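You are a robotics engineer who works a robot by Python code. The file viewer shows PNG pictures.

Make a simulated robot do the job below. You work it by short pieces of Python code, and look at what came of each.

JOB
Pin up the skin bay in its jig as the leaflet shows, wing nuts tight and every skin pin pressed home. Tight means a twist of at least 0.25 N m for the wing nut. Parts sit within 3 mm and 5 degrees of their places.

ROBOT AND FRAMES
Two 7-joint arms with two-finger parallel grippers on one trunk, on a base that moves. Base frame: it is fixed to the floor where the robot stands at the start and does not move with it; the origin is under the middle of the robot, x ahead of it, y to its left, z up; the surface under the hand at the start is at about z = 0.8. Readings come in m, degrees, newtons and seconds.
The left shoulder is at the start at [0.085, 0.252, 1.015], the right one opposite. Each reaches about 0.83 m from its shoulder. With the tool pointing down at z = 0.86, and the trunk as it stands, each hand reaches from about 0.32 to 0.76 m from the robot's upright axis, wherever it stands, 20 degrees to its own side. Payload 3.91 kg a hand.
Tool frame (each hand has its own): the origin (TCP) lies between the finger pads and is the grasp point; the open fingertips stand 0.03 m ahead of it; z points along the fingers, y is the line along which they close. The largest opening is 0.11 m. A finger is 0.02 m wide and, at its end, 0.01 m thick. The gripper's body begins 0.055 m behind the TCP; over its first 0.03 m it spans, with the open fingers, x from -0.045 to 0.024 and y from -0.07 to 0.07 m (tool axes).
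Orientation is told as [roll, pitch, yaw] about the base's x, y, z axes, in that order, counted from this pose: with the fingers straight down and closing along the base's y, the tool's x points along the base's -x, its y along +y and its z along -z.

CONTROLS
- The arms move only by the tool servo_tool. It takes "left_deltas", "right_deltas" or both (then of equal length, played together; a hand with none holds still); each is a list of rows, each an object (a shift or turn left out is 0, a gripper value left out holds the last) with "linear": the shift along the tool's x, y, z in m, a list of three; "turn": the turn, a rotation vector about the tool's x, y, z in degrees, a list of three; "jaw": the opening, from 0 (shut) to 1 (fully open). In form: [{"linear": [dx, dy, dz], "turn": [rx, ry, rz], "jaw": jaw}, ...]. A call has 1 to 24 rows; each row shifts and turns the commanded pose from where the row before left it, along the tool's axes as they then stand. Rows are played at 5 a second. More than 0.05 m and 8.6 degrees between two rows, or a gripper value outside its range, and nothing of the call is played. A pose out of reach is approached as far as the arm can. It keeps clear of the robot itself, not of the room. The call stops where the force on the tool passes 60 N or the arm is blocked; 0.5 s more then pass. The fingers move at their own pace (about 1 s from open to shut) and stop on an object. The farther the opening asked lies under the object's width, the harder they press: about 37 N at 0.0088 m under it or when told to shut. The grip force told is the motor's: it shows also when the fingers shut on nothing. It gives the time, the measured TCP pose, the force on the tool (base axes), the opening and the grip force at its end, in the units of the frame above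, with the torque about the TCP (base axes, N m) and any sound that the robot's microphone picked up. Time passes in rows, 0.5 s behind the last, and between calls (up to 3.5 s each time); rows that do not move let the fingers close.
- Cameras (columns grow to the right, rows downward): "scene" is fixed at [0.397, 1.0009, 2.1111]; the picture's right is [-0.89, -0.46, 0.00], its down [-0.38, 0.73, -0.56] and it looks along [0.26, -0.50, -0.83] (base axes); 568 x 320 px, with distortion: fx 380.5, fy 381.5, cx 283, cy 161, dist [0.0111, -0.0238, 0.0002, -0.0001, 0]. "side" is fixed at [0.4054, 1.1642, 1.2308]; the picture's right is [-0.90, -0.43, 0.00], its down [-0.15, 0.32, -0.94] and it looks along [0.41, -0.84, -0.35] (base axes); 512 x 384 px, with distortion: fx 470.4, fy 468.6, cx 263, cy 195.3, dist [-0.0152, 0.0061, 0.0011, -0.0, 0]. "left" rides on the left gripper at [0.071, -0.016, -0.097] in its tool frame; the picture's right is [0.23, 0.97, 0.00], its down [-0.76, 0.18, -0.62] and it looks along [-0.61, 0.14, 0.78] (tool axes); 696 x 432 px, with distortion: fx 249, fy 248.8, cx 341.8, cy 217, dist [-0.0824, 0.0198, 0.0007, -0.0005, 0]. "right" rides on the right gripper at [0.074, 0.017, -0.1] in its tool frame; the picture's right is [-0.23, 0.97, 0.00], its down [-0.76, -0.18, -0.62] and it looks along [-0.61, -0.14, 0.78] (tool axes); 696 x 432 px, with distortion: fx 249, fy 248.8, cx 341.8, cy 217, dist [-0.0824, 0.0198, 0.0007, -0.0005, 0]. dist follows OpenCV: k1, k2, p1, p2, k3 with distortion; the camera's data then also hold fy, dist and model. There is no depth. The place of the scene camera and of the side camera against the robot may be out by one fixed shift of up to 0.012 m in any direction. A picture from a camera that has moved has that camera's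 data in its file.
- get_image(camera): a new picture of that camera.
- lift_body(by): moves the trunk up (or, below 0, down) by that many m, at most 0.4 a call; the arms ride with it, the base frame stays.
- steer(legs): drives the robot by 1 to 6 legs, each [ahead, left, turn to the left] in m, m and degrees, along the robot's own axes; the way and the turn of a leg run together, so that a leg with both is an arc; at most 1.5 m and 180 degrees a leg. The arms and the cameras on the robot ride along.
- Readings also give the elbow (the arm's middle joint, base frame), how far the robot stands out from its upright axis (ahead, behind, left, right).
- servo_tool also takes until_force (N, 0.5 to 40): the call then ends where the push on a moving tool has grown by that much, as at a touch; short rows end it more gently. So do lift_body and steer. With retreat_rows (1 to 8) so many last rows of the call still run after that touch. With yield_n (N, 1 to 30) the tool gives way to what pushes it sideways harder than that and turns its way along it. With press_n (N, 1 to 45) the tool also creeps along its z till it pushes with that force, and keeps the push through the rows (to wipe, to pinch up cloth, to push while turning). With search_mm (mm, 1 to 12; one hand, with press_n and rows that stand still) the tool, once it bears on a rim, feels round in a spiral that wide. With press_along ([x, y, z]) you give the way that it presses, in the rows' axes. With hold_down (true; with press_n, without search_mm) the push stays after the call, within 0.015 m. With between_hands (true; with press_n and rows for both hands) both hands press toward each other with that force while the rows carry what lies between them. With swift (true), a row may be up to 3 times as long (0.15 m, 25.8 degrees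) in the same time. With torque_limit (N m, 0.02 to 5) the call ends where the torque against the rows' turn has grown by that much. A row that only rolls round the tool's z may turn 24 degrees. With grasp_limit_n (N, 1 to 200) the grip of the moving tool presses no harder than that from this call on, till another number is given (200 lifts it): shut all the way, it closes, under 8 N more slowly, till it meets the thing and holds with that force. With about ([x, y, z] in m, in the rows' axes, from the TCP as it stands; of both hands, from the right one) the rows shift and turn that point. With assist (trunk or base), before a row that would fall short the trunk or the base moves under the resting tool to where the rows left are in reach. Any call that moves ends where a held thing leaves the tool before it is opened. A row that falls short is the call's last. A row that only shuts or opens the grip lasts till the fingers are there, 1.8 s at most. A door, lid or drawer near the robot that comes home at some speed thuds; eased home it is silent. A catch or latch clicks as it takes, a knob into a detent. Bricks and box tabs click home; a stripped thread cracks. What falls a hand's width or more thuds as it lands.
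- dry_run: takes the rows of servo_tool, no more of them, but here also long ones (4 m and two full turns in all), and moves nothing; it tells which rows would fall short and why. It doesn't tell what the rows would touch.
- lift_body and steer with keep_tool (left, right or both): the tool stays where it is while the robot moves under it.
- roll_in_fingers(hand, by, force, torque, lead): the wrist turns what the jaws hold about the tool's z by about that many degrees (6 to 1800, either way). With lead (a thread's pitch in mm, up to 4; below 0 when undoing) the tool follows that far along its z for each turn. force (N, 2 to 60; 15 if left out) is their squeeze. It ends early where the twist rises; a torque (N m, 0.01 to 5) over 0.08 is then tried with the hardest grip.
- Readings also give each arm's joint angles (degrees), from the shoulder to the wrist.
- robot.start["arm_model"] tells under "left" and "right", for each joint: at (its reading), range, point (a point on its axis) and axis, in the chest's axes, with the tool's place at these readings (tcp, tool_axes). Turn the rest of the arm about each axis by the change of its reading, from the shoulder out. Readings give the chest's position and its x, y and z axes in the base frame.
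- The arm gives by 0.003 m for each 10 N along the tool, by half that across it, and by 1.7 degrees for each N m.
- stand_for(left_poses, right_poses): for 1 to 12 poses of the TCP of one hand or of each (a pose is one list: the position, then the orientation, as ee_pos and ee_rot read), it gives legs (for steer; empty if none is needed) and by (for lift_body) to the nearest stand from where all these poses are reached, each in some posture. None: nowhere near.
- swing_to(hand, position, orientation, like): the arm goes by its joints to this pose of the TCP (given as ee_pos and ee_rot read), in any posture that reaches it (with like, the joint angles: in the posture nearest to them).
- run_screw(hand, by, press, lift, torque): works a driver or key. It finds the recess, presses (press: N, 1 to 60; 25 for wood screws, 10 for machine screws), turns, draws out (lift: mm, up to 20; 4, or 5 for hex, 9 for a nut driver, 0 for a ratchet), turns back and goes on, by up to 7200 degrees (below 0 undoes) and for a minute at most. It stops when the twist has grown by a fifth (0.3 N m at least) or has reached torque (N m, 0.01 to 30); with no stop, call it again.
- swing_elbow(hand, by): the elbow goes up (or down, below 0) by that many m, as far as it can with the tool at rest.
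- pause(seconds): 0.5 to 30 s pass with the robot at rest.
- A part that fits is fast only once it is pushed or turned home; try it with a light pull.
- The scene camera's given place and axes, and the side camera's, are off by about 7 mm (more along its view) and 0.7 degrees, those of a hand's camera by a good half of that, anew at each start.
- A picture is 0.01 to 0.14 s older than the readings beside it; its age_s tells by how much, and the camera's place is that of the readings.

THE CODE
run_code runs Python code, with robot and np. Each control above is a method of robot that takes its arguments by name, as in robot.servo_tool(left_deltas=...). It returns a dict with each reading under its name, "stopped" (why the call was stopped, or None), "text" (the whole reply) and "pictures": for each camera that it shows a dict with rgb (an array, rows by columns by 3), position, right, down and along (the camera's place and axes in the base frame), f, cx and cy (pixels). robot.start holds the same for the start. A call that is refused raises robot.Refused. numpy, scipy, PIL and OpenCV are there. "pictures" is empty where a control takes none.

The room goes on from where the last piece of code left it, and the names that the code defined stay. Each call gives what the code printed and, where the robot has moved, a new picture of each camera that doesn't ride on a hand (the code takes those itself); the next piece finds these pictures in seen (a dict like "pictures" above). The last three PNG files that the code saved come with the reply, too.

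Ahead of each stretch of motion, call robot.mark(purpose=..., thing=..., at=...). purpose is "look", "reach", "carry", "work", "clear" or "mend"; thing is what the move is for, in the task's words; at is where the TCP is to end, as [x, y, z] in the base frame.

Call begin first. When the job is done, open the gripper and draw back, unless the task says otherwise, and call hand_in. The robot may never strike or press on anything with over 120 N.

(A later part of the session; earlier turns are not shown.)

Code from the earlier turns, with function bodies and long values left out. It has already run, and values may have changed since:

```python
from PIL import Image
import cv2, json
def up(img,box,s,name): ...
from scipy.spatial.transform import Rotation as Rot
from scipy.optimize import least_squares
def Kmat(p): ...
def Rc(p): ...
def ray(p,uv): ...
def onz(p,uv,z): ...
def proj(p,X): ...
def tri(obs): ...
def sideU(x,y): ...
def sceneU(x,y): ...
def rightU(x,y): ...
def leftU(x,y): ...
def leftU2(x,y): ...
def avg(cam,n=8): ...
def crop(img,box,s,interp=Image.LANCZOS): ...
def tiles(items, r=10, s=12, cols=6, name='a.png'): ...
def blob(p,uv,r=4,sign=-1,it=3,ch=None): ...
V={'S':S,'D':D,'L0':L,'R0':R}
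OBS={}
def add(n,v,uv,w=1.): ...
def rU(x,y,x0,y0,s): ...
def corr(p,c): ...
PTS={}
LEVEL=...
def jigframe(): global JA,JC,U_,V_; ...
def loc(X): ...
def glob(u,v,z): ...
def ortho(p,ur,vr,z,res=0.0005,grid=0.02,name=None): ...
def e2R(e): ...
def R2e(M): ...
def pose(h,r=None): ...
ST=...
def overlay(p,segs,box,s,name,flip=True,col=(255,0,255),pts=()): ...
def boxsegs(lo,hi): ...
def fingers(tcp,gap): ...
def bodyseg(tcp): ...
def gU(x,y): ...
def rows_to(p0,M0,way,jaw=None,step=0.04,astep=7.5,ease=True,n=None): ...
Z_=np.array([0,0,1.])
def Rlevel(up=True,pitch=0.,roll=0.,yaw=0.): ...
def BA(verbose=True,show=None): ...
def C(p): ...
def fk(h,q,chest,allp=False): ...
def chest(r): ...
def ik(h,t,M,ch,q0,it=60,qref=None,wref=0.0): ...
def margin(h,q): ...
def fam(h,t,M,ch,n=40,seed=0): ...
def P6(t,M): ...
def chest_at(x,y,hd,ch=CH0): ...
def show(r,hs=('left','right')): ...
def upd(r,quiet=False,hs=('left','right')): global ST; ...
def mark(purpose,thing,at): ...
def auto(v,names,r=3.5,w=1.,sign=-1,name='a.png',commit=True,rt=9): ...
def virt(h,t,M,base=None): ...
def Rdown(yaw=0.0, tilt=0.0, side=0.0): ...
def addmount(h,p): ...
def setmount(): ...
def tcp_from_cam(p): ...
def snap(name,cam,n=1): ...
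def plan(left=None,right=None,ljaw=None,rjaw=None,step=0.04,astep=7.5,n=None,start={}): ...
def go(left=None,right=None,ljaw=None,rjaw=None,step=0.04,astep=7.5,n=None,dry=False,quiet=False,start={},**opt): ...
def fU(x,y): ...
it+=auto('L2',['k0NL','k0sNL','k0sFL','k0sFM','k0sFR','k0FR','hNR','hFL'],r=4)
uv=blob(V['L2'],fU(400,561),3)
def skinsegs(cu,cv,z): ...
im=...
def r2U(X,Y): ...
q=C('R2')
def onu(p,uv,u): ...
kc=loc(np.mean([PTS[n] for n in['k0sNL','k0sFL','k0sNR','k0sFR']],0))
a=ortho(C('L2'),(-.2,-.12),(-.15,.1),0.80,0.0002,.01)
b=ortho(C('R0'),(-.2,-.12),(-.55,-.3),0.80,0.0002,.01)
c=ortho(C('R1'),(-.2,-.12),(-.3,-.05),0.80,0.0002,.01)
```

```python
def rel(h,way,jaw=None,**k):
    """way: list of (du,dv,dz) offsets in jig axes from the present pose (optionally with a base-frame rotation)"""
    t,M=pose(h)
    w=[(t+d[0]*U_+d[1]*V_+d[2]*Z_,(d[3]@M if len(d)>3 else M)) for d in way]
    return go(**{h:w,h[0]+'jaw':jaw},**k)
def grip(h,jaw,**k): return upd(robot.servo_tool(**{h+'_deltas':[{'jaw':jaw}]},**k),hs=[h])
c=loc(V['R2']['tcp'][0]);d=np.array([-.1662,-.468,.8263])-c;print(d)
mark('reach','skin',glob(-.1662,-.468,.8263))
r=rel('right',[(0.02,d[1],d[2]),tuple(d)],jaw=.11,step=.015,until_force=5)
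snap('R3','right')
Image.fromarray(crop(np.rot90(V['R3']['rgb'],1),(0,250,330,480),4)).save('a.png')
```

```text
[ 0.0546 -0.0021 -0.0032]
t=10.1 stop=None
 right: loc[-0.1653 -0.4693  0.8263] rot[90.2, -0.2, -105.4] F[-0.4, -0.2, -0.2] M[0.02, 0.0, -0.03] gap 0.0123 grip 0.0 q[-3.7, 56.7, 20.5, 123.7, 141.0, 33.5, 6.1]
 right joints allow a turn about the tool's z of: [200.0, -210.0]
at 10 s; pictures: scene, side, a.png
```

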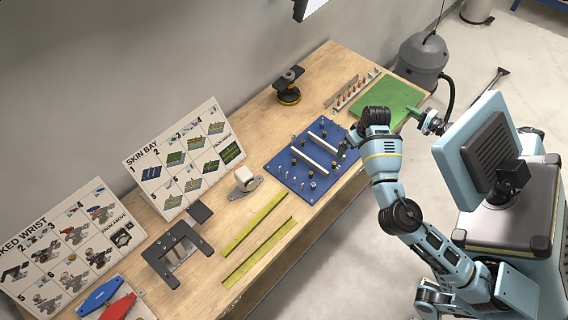

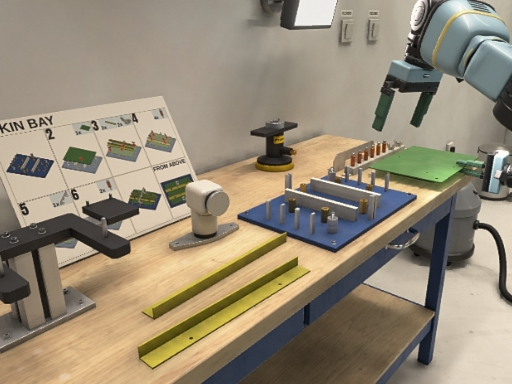

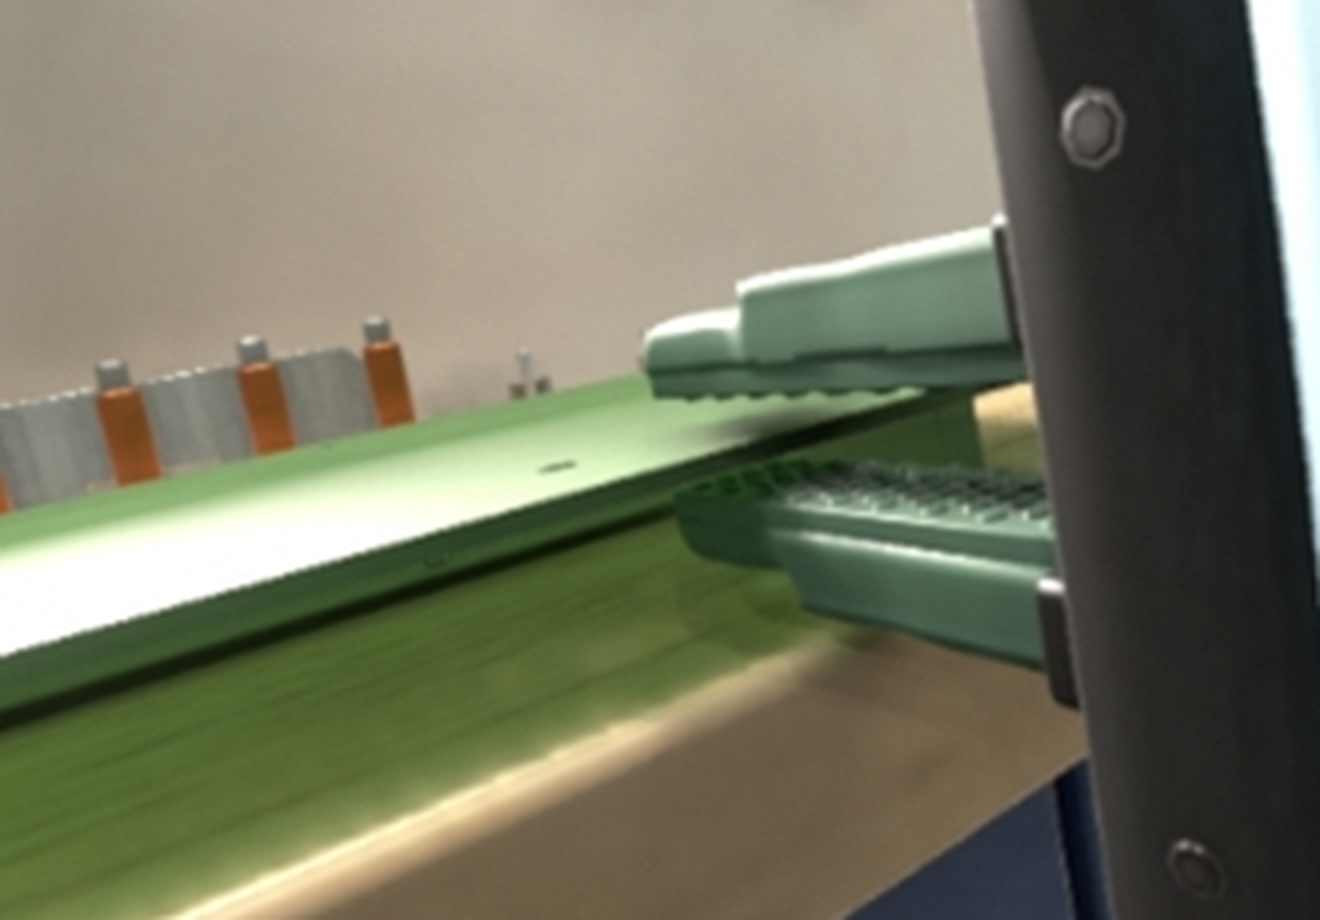

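```python
r=grip('right',0)
mark('carry','skin',glob(-.116,-.025,.844))
r=rel('right',[(0,0,.03),(0.0,0.01,.075)],step=.015)
snap('R4','right');snap('L4','left',2)
Image.fromarray(crop(np.rot90(V['R4']['rgb'],1),(0,250,330,480),4)).save('a.png')
Image.fromarray(crop(V['L4']['rgb'][::-1,::-1],(396,132,696,432),4)).save('b.png')
```

```text
t=10.9 stop=None
 right: loc[-0.1654 -0.4694  0.8259] rot[90.1, -0.1, -105.4] F[-1.0, 0.2, -0.2] M[0.05, -0.02, -0.05] gap 0.0029 grip 36.6 q[-3.7, 56.7, 20.4, 123.7, 141.0, 33.5, 6.2]
 right joints allow a turn about the tool's z of: [200.0, -210.0]
t=13.2 stop=None
 right: loc[-0.1664 -0.4601  0.9013] rot[90.0, 0.0, -105.4] F[-0.3, 0.3, -5.4] M[0.03, 0.65, 0.03] gap 0.0029 grip 36.9 q[-12.5, 65.0, 35.0, 131.7, 157.7, 40.5, -0.2]
 right joints allow a turn about the tool's z of: [180.0, -200.0]
at 13 s; pictures: scene, side, a.png, b.png
```

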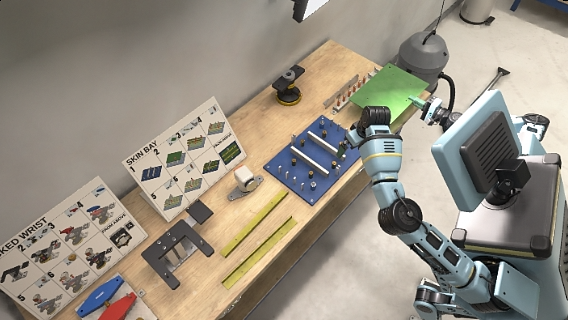

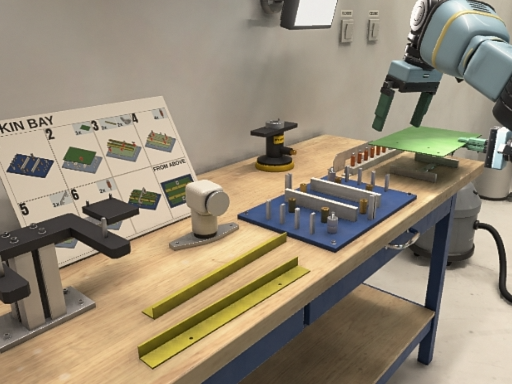

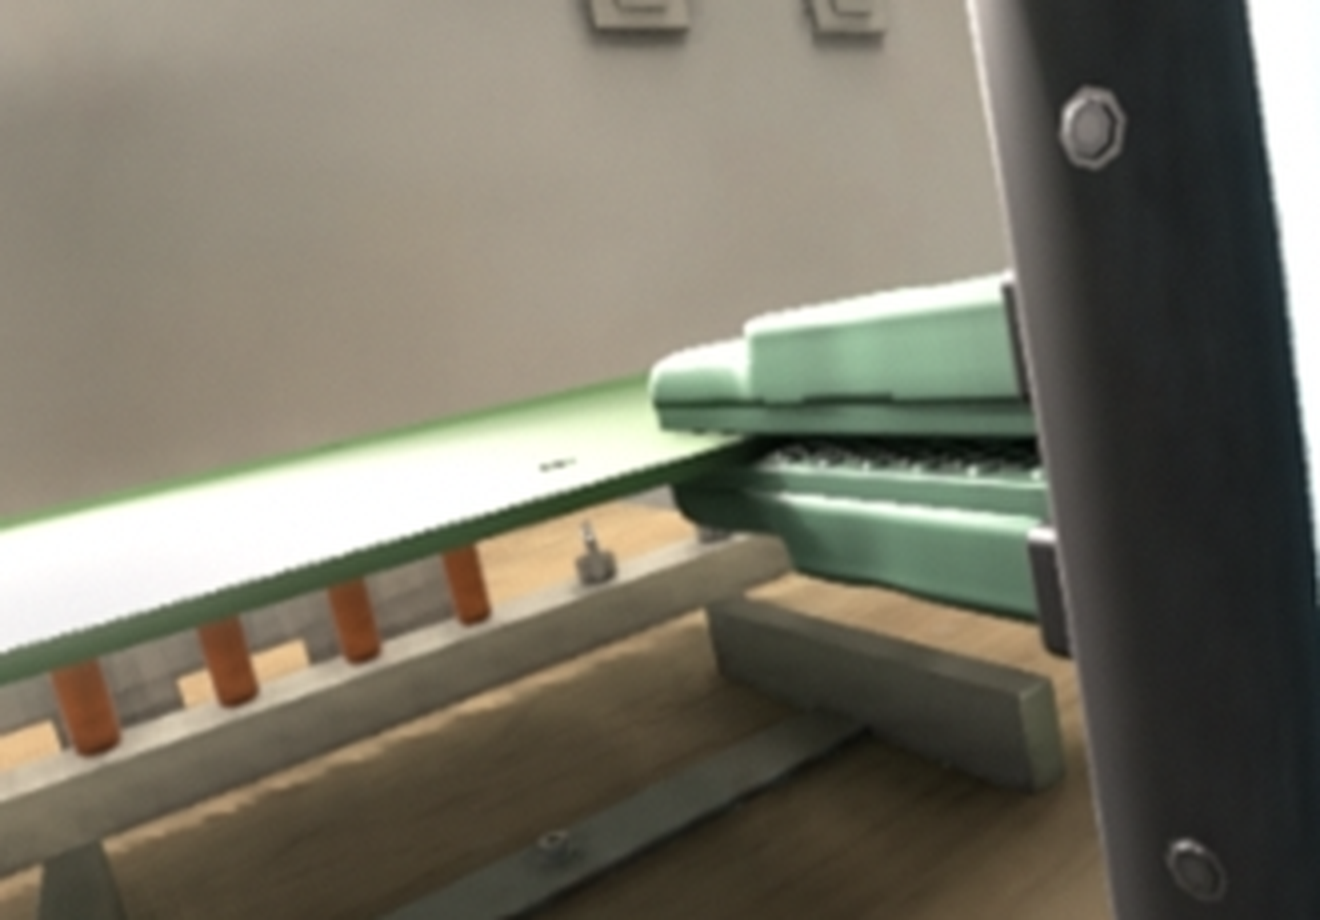

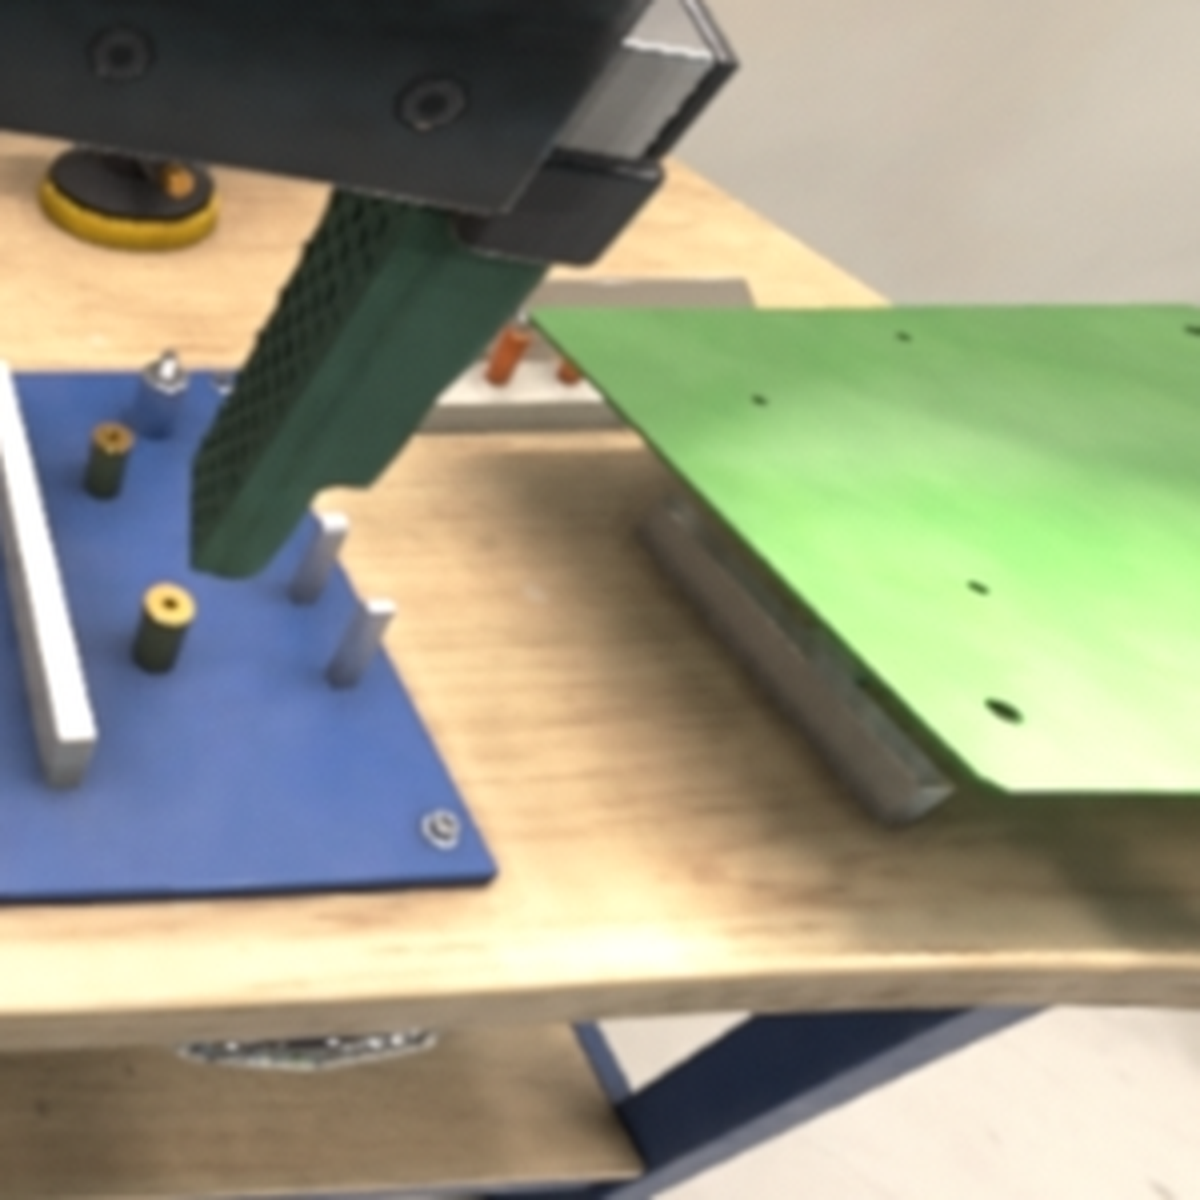

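```python
t,M=pose('right')
way=[(glob(-.135,-.33,.905),M),(glob(-.117,-.10,.897),M),(glob(-.116,-.026,.879),M)]
res=robot.dry_run(**plan(right=way,step=.032))['text'];print(res)
if 'every row' in res:
    r=go(right=way,step=.032)
    snap('R5','right');snap('L5','left',3);snap('D5','side',2);snap('S5','scene',2)
    Image.fromarray(crop(V['L5']['rgb'][::-1,::-1],(195,170,555,385),4)).save('a.png')
    Image.fromarray(crop(V['D5']['rgb'],(225,135,455,265),6)).save('b.png')
    Image.fromarray(crop(np.rot90(V['R5']['rgb'],1),(0,250,330,520),4)).save('c.png')
```

```text
every row is in reach
t=17.2 stop=None
 right: loc[-0.1143 -0.0267  0.8807] rot[90.0, 0.0, -104.8] F[-0.2, 0.1, -5.3] M[0.04, 0.67, 0.01] gap 0.0029 grip 37.6 q[71.8, 9.9, -48.3, 102.5, 135.2, 75.3, -28.3]
 right joints allow a turn about the tool's z of: [130.0, -180.0]
at 17 s; pictures: scene, side, a.png, b.png, c.png
```

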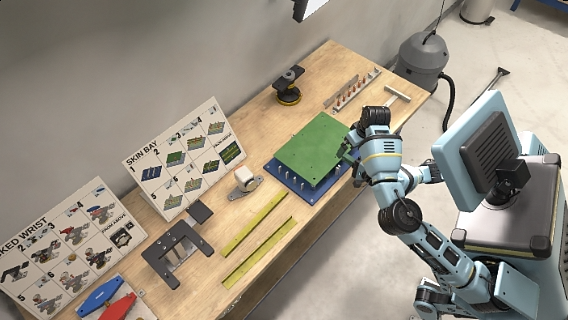

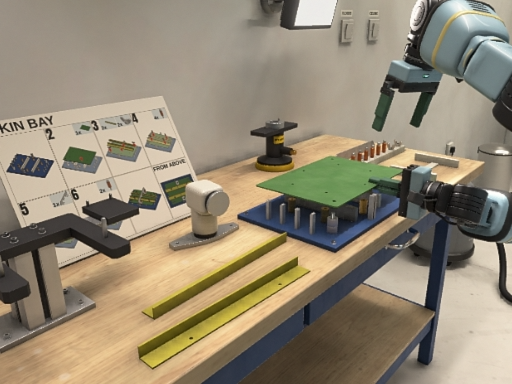

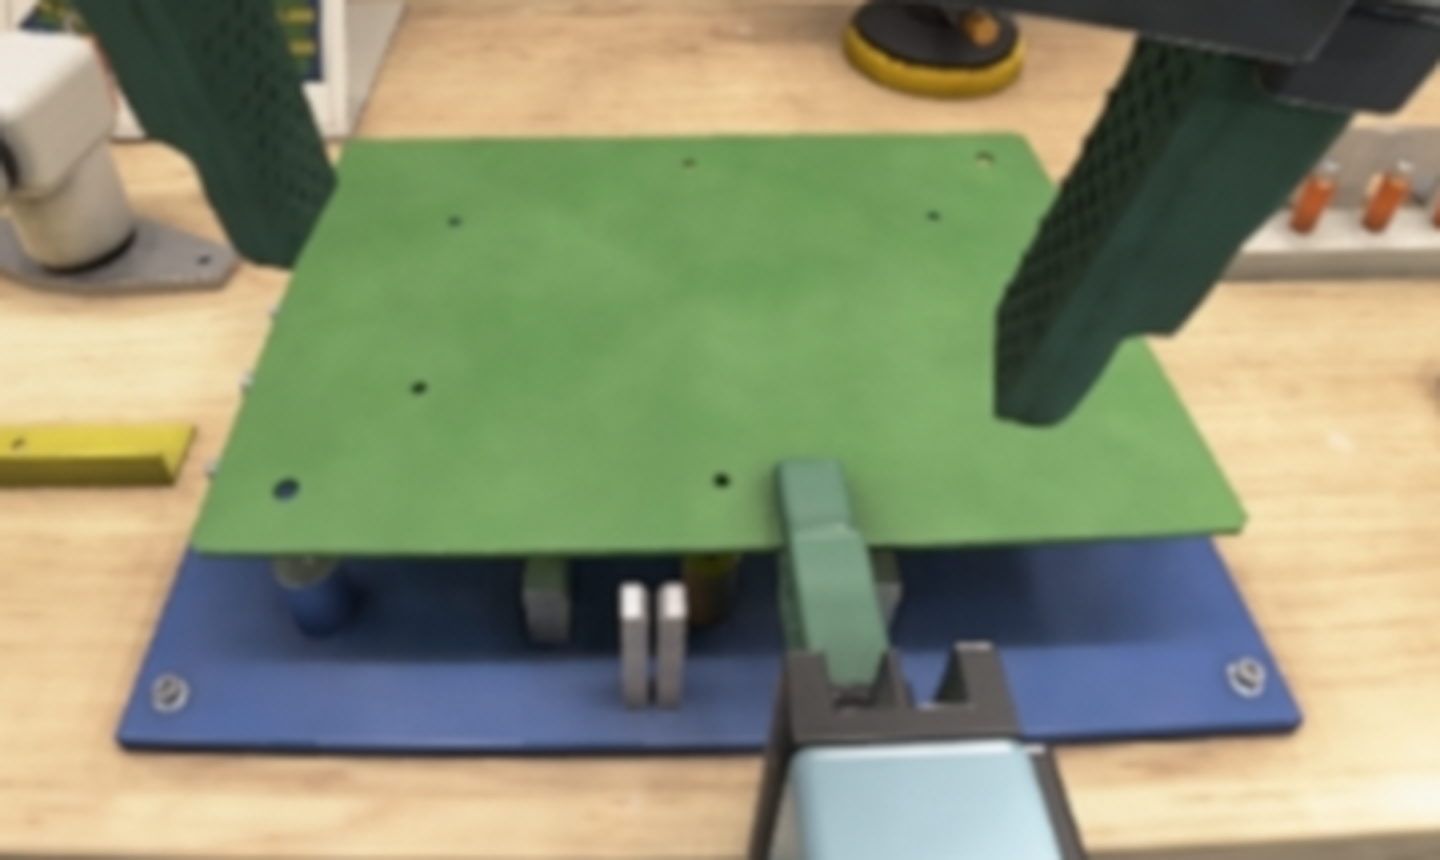

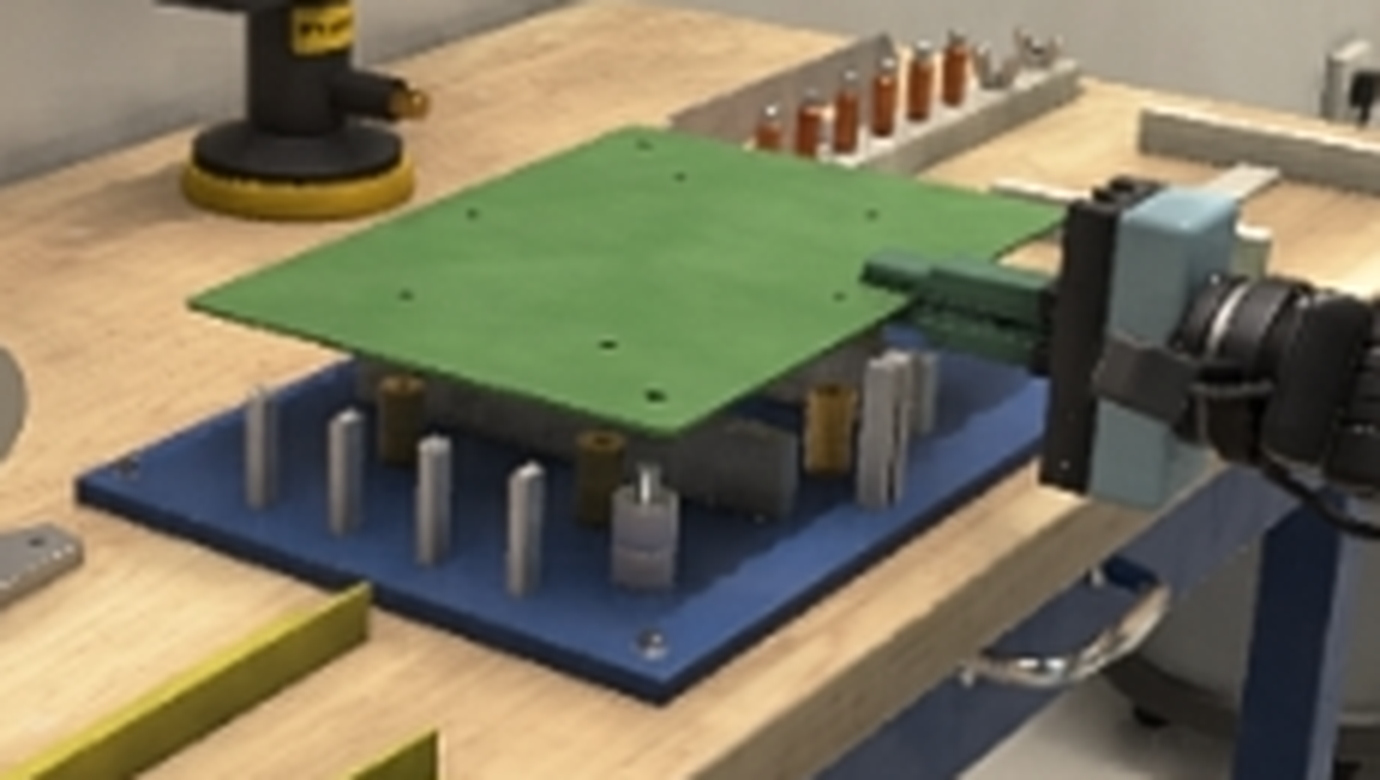

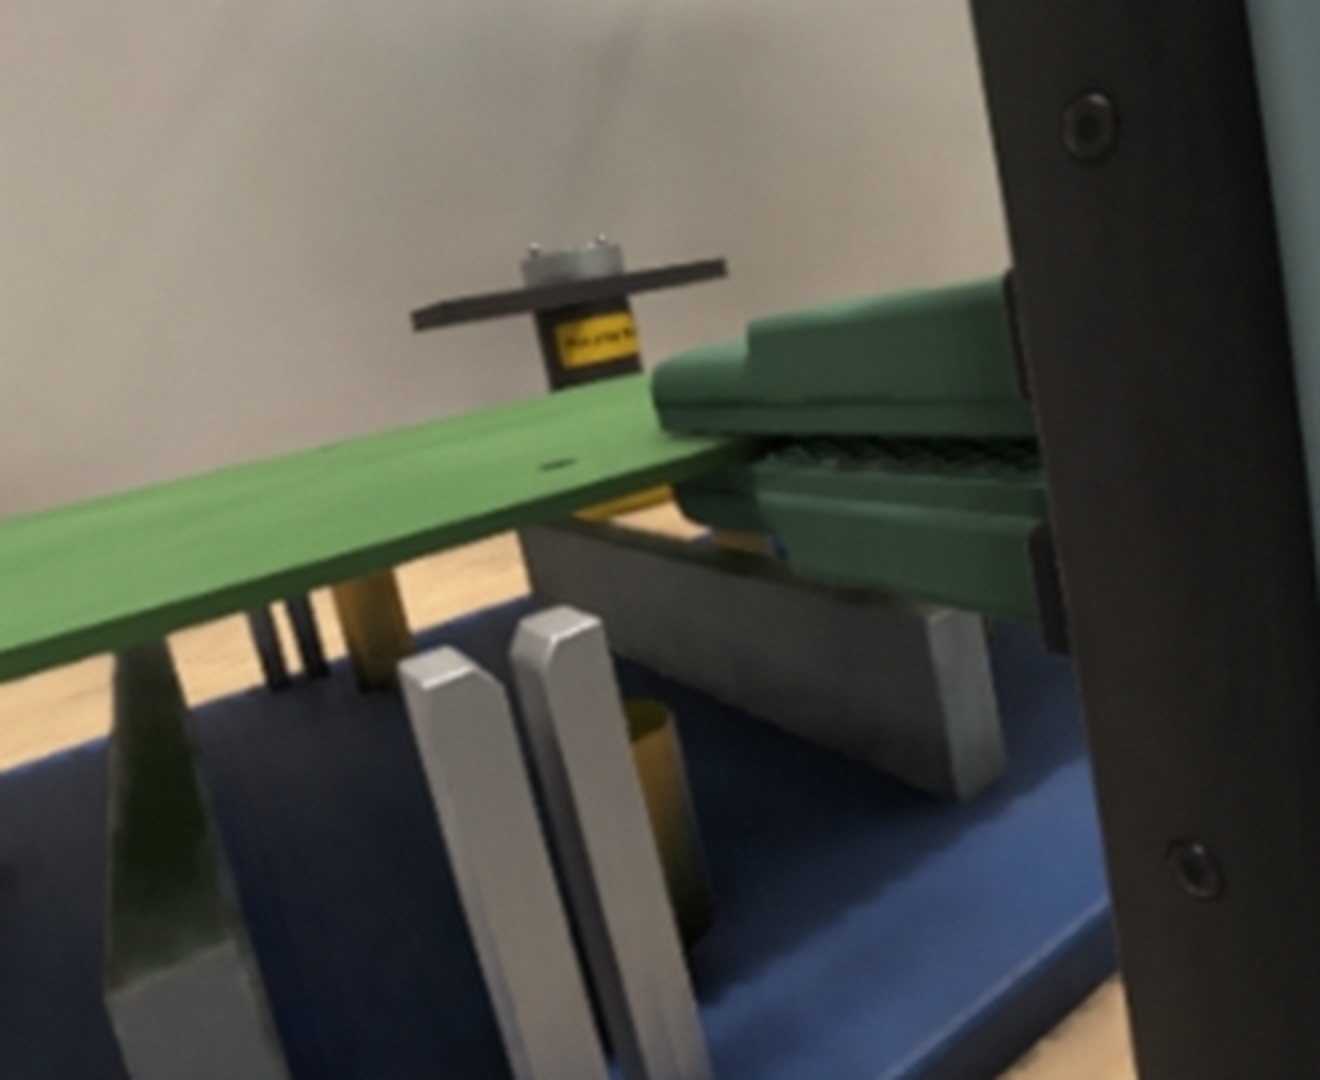

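```python
def flow(pa,pb,uvs,win=21):
    g=lambda p:cv2.GaussianBlur(cv2.cvtColor(p['rgb'],cv2.COLOR_RGB2GRAY),(0,0),.6).astype(np.float32)
    A,B=g(pa),g(pb);out=[]
    for uv in uvs:
        T=cv2.getRectSubPix(A,(win,win),tuple(map(float,uv)))
        W=np.array([[1,0,uv[0]-win//2],[0,1,uv[1]-win//2]],np.float32)
        try:
            cc,W=cv2.findTransformECC(T,B,W,cv2.MOTION_TRANSLATION,(3,50,1e-5),None,1)
            out.append((W[0,2]+win//2,W[1,2]+win//2,cc))
        except Exception as e: out.append((uv[0],uv[1],0))
    return np.array(out)
def register(vnew,vold,Xs,win=17):
    """pose of a camera that has (nearly) not moved, from still features"""
    q=C(vold);uv=proj(q,Xs);f=flow(V[vold],V[vnew],uv,win);ok=f[:,2]>.9
    print('flow',np.c_[f[:,:2]-uv,f[:,2]].round(2).tolist())
    s=least_squares(lambda c:np.r_[((proj(corr(q,c),np.array(Xs)[ok])-f[ok,:2])/.1).ravel(),c[:3]/.001,c[3:]/.003],np.zeros(6),x_scale=1e-3,loss='soft_l1')
    p=corr(q,s.x);p['rgb']=V[vnew]['rgb'];return p
still=[PTS[n] for n in('scNL','scNR','fNL','hFR','hNR','hFL','pin3','pin5')]+[glob(.115,.24,.807),glob(.3,-.19,.81)]
qL=register('L5','L2',still)
KN={'NL':'k0NL','FR':'k0FR','sNL':'k0sNL','sFL':'k0sFL','sNR':'k0sNR','sFR':'k0sFR','sNM':'k0sNM','sFM':'k0sFM'}
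kc=loc(np.mean([PTS[n] for n in['k0sNL','k0sFL','k0sNR','k0sFR']],0))
SK={k:loc(PTS[n])-kc for k,n in KN.items()};print(SK)
def skinpts(x,keys):
    Q=Rot.from_rotvec(x[3:]).as_matrix();return np.array([glob(*(x[:3]+Q@SK[k])) for k in keys])
def fitskin(views,x0,r=3.2):
    obs=[];it=[]
    for q,keys,w in views:
        uv=[blob(q,a,r+(1 if k=='NL' else 0)) for k,a in zip(keys,proj(q,skinpts(x0,keys)))]
        obs.append((q,keys,np.array(uv),w));it+=[(k,q,a) for k,a in zip(keys,uv)]
    s=least_squares(lambda x:np.concatenate([((proj(q,skinpts(x,k))-uv)*w).ravel() for q,k,uv,w in obs]),x0,x_scale=1e-3,loss='soft_l1',f_scale=.3)
    print('skin',s.x[:3],np.degrees(s.x[3:]).round(2),'res',s.fun.round(1))
    tiles(it,r=8,s=9,cols=8);return s.x
x=np.array([.001,.0,.882,0,0,.01])
x=fitskin([(qL,['NL','sNL','sFL','sFR','sNM','sFM'],1),(C('D5'),['NL','sNL','sFL','sNR','sFR','sNM','sFM','FR'],.7)],x)
x=fitskin([(qL,['NL','sNL','sFL','sFR','sNM','sFM'],1),(C('D5'),['NL','sNL','sFL','sNR','sFR','sNM','sFM','FR'],.7)],x)
for k in('NL','FR'): print(k,loc(skinpts(x,[k])[0]))
for n in ('bNL','bFL','bNR','bFR','bNM','bFM'): print(n,loc(PTS[n]))
overlay(C('L2'),[],(215,190,535,365),5,'b.png',pts=[glob(*SK[k][:2],z) for k in('NL','FR') for z in(.8425,.855)])
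```

```text
flow [[0.09, 0.03, 0.95], [-0.39, -0.02, 0.97], [-0.07, -0.4, 0.99], [0.14, -0.06, 1.0], [0.06, 0.06, 0.99], [0.13, -0.05, 1.0], [-0.03, 0.01, 0.96], [-0.32, 0.08, 1.0], [-0.03, -0.05, 1.0], [0.16, 0.2, 1.0]]
{'NL': array([-0.0875,  0.1347,  0.    ]), 'FR': array([ 0.0876, -0.1346,  0.    ]), 'sNL': array([-0.0458,  0.0999,  0.    ]), 'sFL': array([ 0.0459,  0.0994, -0.    ]), 'sNR': array([-0.0458, -0.0995,  0.    ]), 'sFR': array([ 0.0457, -0.0997,  0.    ]), 'sNM': array([-0.0856,  0.0003,  0.0001]), 'sFM': array([ 0.0856, -0.0002,  0.    ])}
skin [ 0.0008 -0.0012  0.8802] [0.09 0.57 0.46] res [ 0.  -0.3  0.   0.  -0.1  0.   0.  -0.   0.  -0.  -0.2 -0.3 -0.1 -0.1 -0.1 -0.2 -0.1 -0.3 -0.1  0.1  0.  -0.  -0.  -0.1 -0.  -0.  -0.2 -0.2]
skin [ 0.0008 -0.0012  0.8802] [0.1  0.56 0.47] res [ 0.  -0.2  0.   0.  -0.1  0.   0.  -0.   0.  -0.  -0.2 -0.3 -0.1 -0.1 -0.1 -0.2 -0.1 -0.3 -0.2  0.1  0.1 -0.  -0.  -0.1 -0.  -0.  -0.2 -0.2]
NL [-0.0877  0.1329  0.8813]
FR [ 0.0895 -0.1351  0.8792]
bNL [-0.046   0.0998  0.8425]
bFL [0.0458 0.0994 0.8422]
bNR [-0.0456 -0.0995  0.8425]
bFR [ 0.0458 -0.0997  0.8426]
bNM [-0.0856  0.0003  0.8425]
bFM [ 0.0857 -0.0001  0.8424]
at 17 s; pictures: a.png, b.png
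```

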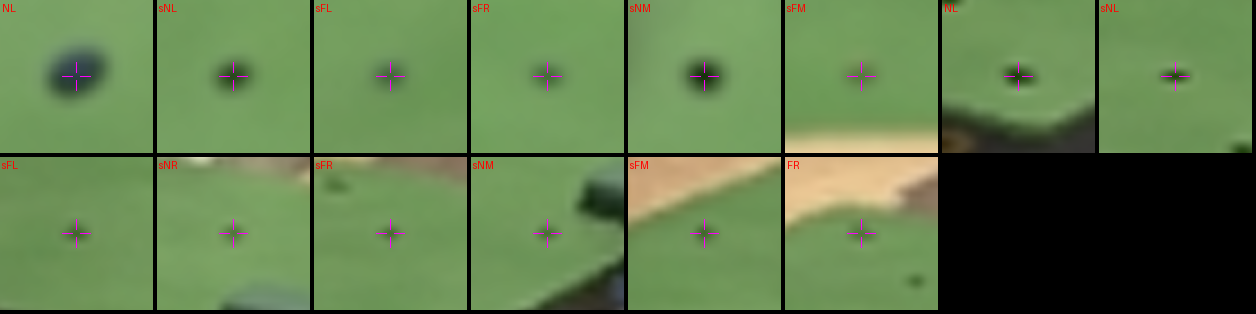

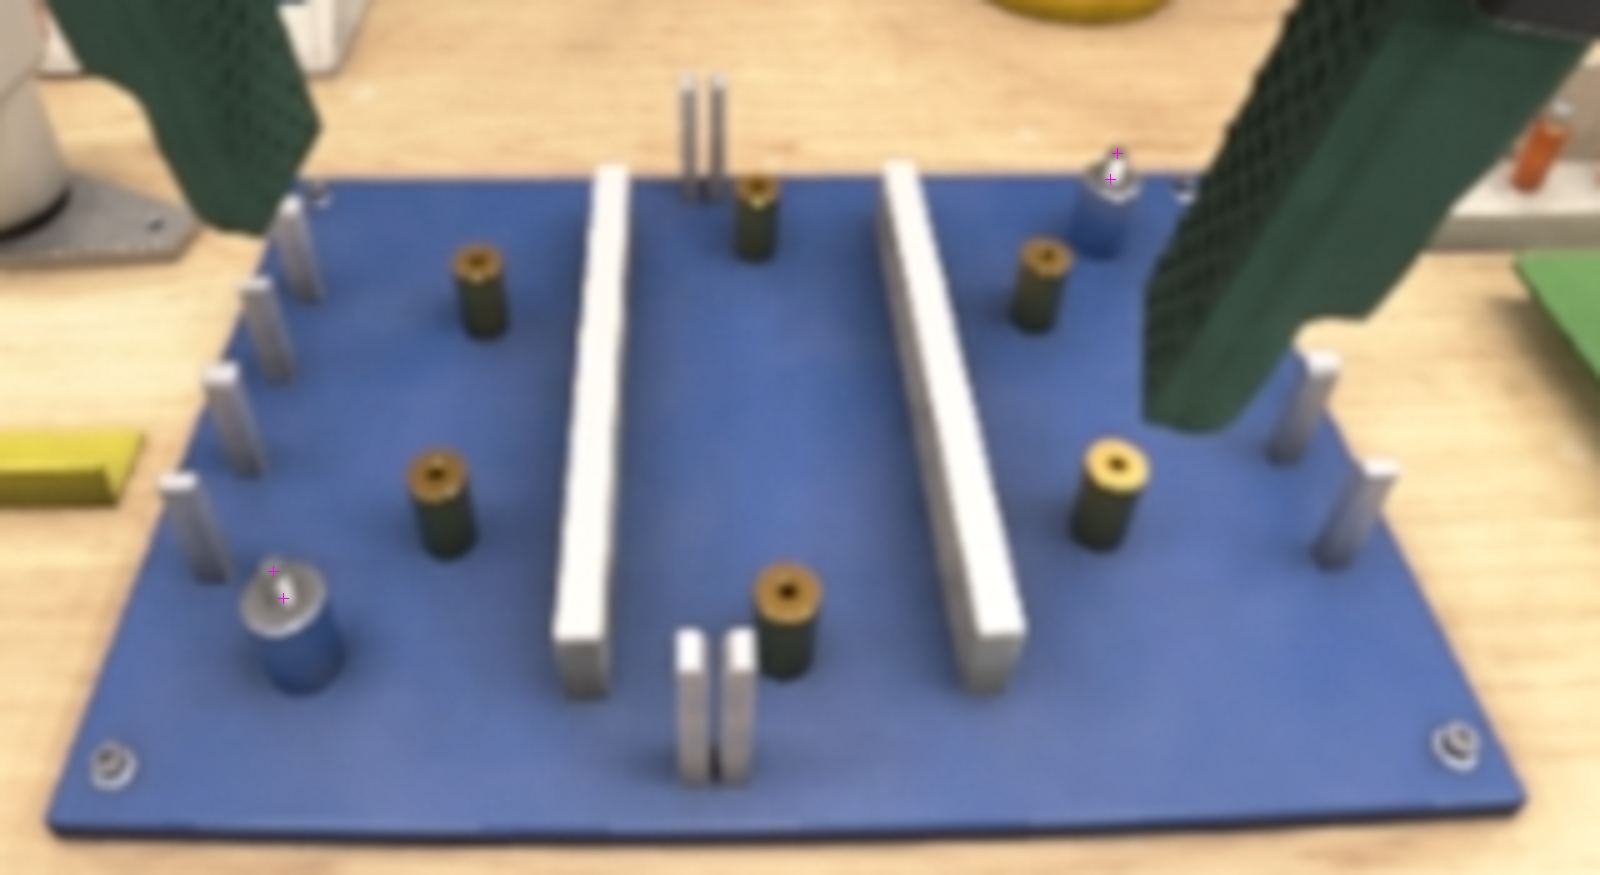

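```python
JB=lambda: np.stack([U_,V_,Z_],1)
def movebody(h,cur,rv,dest,frac=(1,),**k):
    """move the held body whose reference point is at cur (jig axes) with rotation error rv so that it ends at dest without the error"""
    t,M=pose(h);Q=JB()@Rot.from_rotvec(-np.array(rv)).as_matrix()@JB().T
    c=glob(*cur);way=[]
    for f in frac:
        dd=glob(dest[0],dest[1],cur[2]+(dest[2]-cur[2])*f)
        way.append((dd+Q@(t-c),Q@M))
    return go(**{h:way},**k)
r=movebody('right',x[:3],x[3:],(0,0,.8625),frac=(.3,1),step=.004,until_force=4)
def skinnow(tag,x0):
    snap('L'+tag,'left',3);snap('D'+tag,'side',2)
    qL=register('L'+tag,'L2',still)
    for i in range(2): x0=fitskin([(qL,['NL','sNL','sFL','sFR','sNM','sFM'],1),(C('D'+tag),['sNL','sFL','sNR','sFR','sFM'],.7)],x0)
    for k in('NL','FR'): print(k,loc(skinpts(x0,[k])[0])-SK[k])
    Image.fromarray(crop(V['L'+tag]['rgb'][::-1,::-1],(195,170,555,385),4)).save('b.png')
    Image.fromarray(crop(V['D'+tag]['rgb'],(225,135,455,265),6)).save('c.png')
    return x0
x=skinnow('6',np.array([0,0,.8625,0,0,0]))
```

```text
t=18.9 stop=None
 right: loc[-0.1158 -0.0233  0.8605] rot[90.5, -0.5, -105.8] F[-0.7, 0.8, -5.3] M[0.02, 0.66, 0.01] gap 0.0029 grip 37.1 q[70.6, 9.7, -49.9, 100.1, 132.2, 75.0, -25.2]
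 right joints allow a turn about the tool's z of: [150.0, -180.0]
flow [[0.03, 0.0, 0.98], [-0.32, 0.02, 0.97], [-0.27, 0.06, 0.73], [0.22, -0.02, 1.0], [0.29, -0.0, 0.99], [0.17, -0.04, 1.0], [0.03, -0.09, 0.95], [-0.14, 0.13, 1.0], [0.07, 0.08, 1.0], [0.07, 0.21, 1.0]]
skin [-0.0012  0.      0.8619] [-0.26  0.13 -0.35] res [-0.2 -0.2  0.2  0.1  0.1  0.3 -0.1 -0.   0.  -0.  -0.1 -0.4 -0.1 -0.  -0.1 -0.  -0.  -0.2 -0.1  0.1  0.1 -0. ]
skin [-0.0012  0.      0.8619] [-0.25  0.13 -0.34] res [-0.2 -0.2  0.2  0.2  0.1  0.3 -0.1  0.   0.  -0.  -0.1 -0.4 -0.1 -0.  -0.1 -0.  -0.  -0.2 -0.2  0.1  0.1 -0. ]
NL [-0.0004  0.0006  0.8615]
FR [-0.002  -0.0005  0.8623]
at 19 s; pictures: scene, side, a.png, b.png, c.png
```

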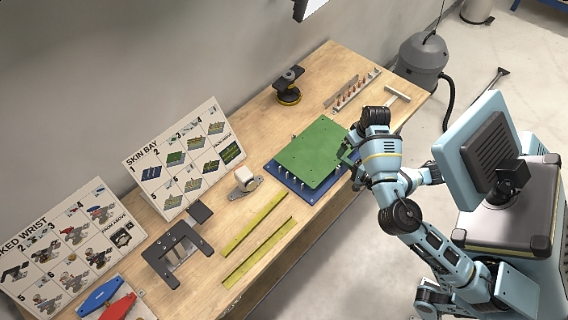

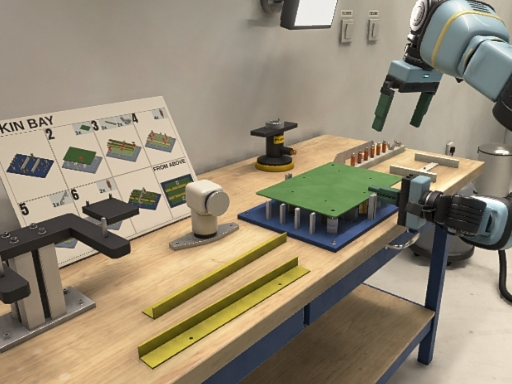

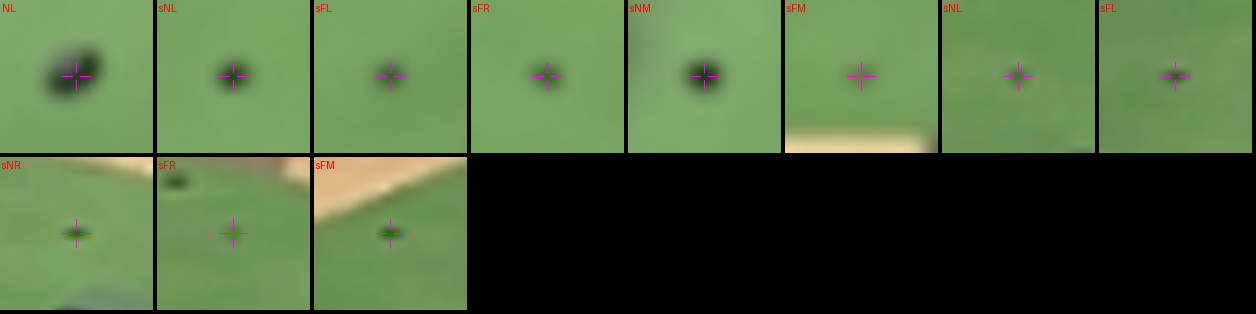

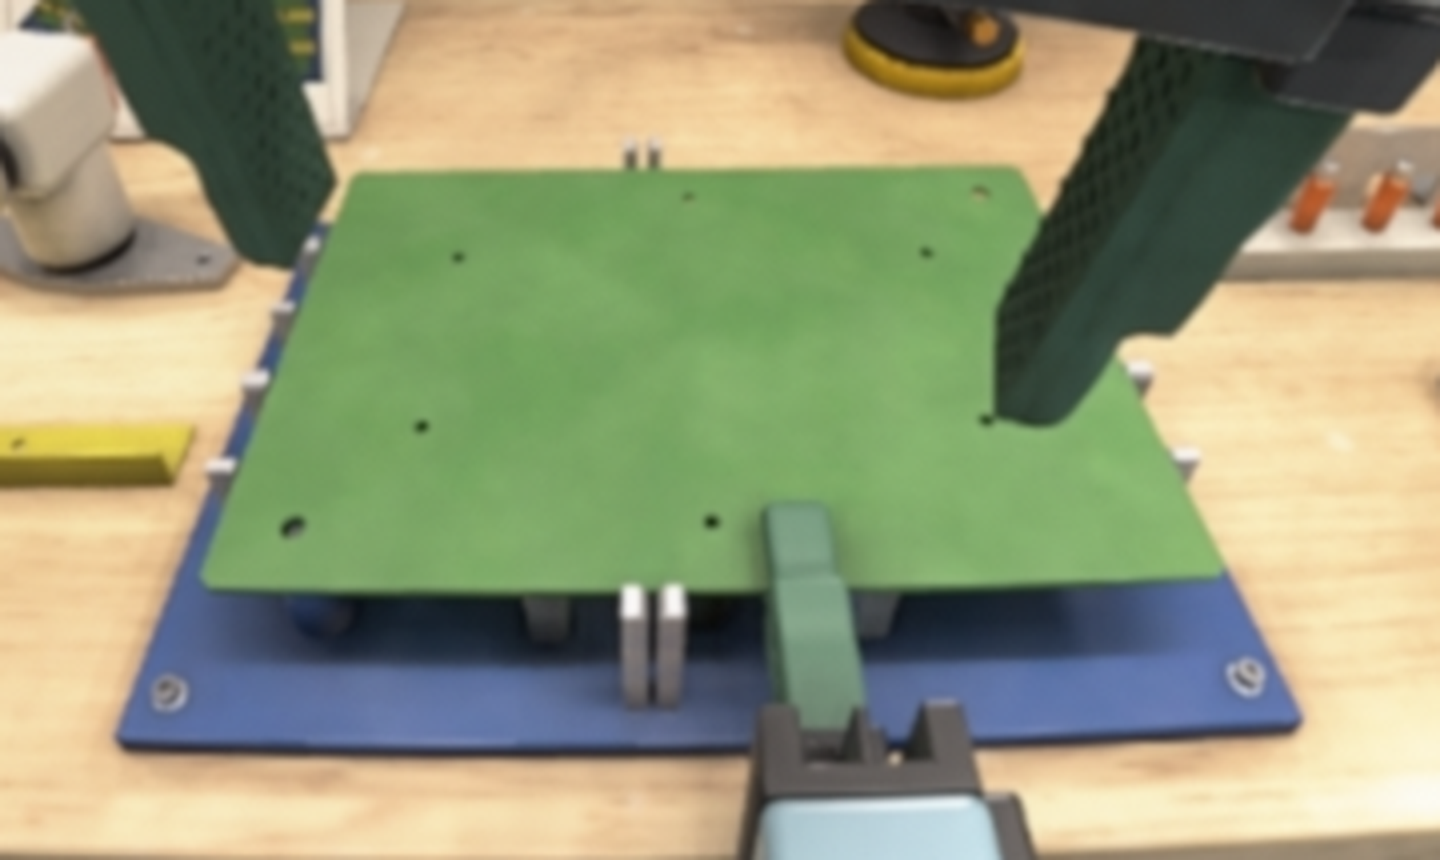

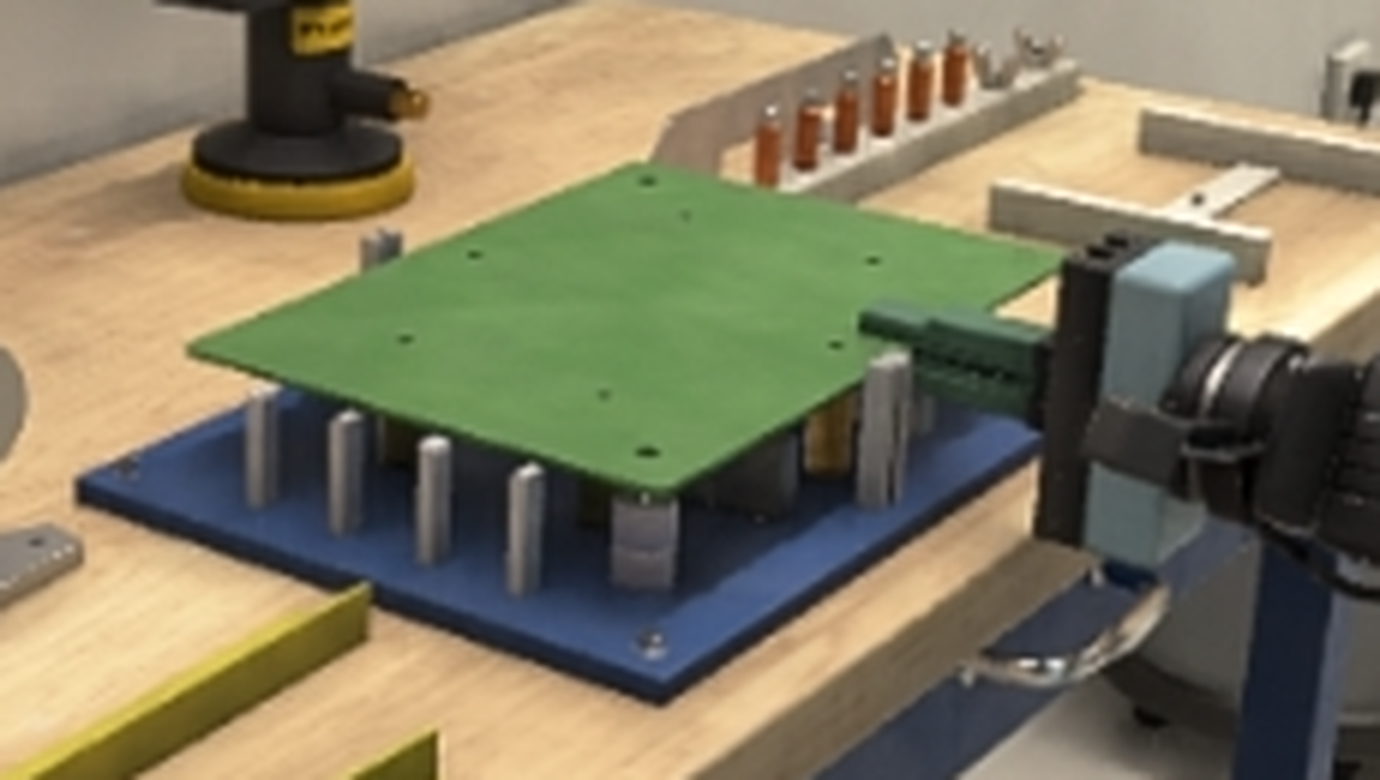

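```python
r=movebody('right',x[:3],x[3:],(0,0,.8435),frac=(.03,.1,1),step=.002,until_force=4)
zt=loc(ST['right_ee_pos'])[2]
x=skinnow('7',np.array([0,0,zt+.0014,0,0,0]))
```

```text
t=21.7 stop=stopped in row 11 (right hand): the force on the tool changed by as much as was asked; the commanded pose now lies on the row's line, as far along as the tool got
 right: loc[-0.1142 -0.0245  0.8462] rot[90.9, 0.0, -105.4] F[0.2, 0.5, -1.1] M[0.03, 0.6, -0.05] gap 0.0029 grip 37.0 q[69.4, 10.0, -50.2, 98.6, 130.5, 73.0, -22.5]
 right joints allow a turn about the tool's z of: [150.0, -180.0]
 stopped in row 11 (right hand): the force on the tool changed by as much as was asked; the commanded pose now lies on the row's line, as far along as the tool got
flow [[0.04, 0.05, 0.99], [-0.16, 0.06, 0.99], [-0.14, 1.01, 0.71], [0.14, 0.0, 1.0], [0.08, -0.0, 1.0], [0.09, -0.01, 1.0], [0.19, -0.22, 0.94], [0.09, 0.01, 1.0], [0.04, 0.01, 1.0], [0.23, 0.15, 1.0]]
skin [-0.0002  0.0004  0.8481] [ 0.03 -0.16  0.04] res [-2.1  0.3  0.3 -0.2  0.1  0.1 -0.   0.   0.1  0.   0.1 -0.1  0.1 -0.1  0.3  0.2  3.4  0.5 -0.6 -0.8  0.1 -0. ]
skin [-0.0002  0.0004  0.8481] [ 0.04 -0.17  0.05] res [-2.1  0.3  0.4 -0.2  0.1  0.1 -0.   0.   0.1  0.   0.1 -0.1  0.1 -0.   0.3  0.1  3.4  0.5 -0.8 -0.7  0.1 -0. ]
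NL [-0.0003  0.0004  0.8479]
FR [-0.0001  0.0005  0.8483]
at 22 s; pictures: scene, side, a.png, b.png, c.png
```

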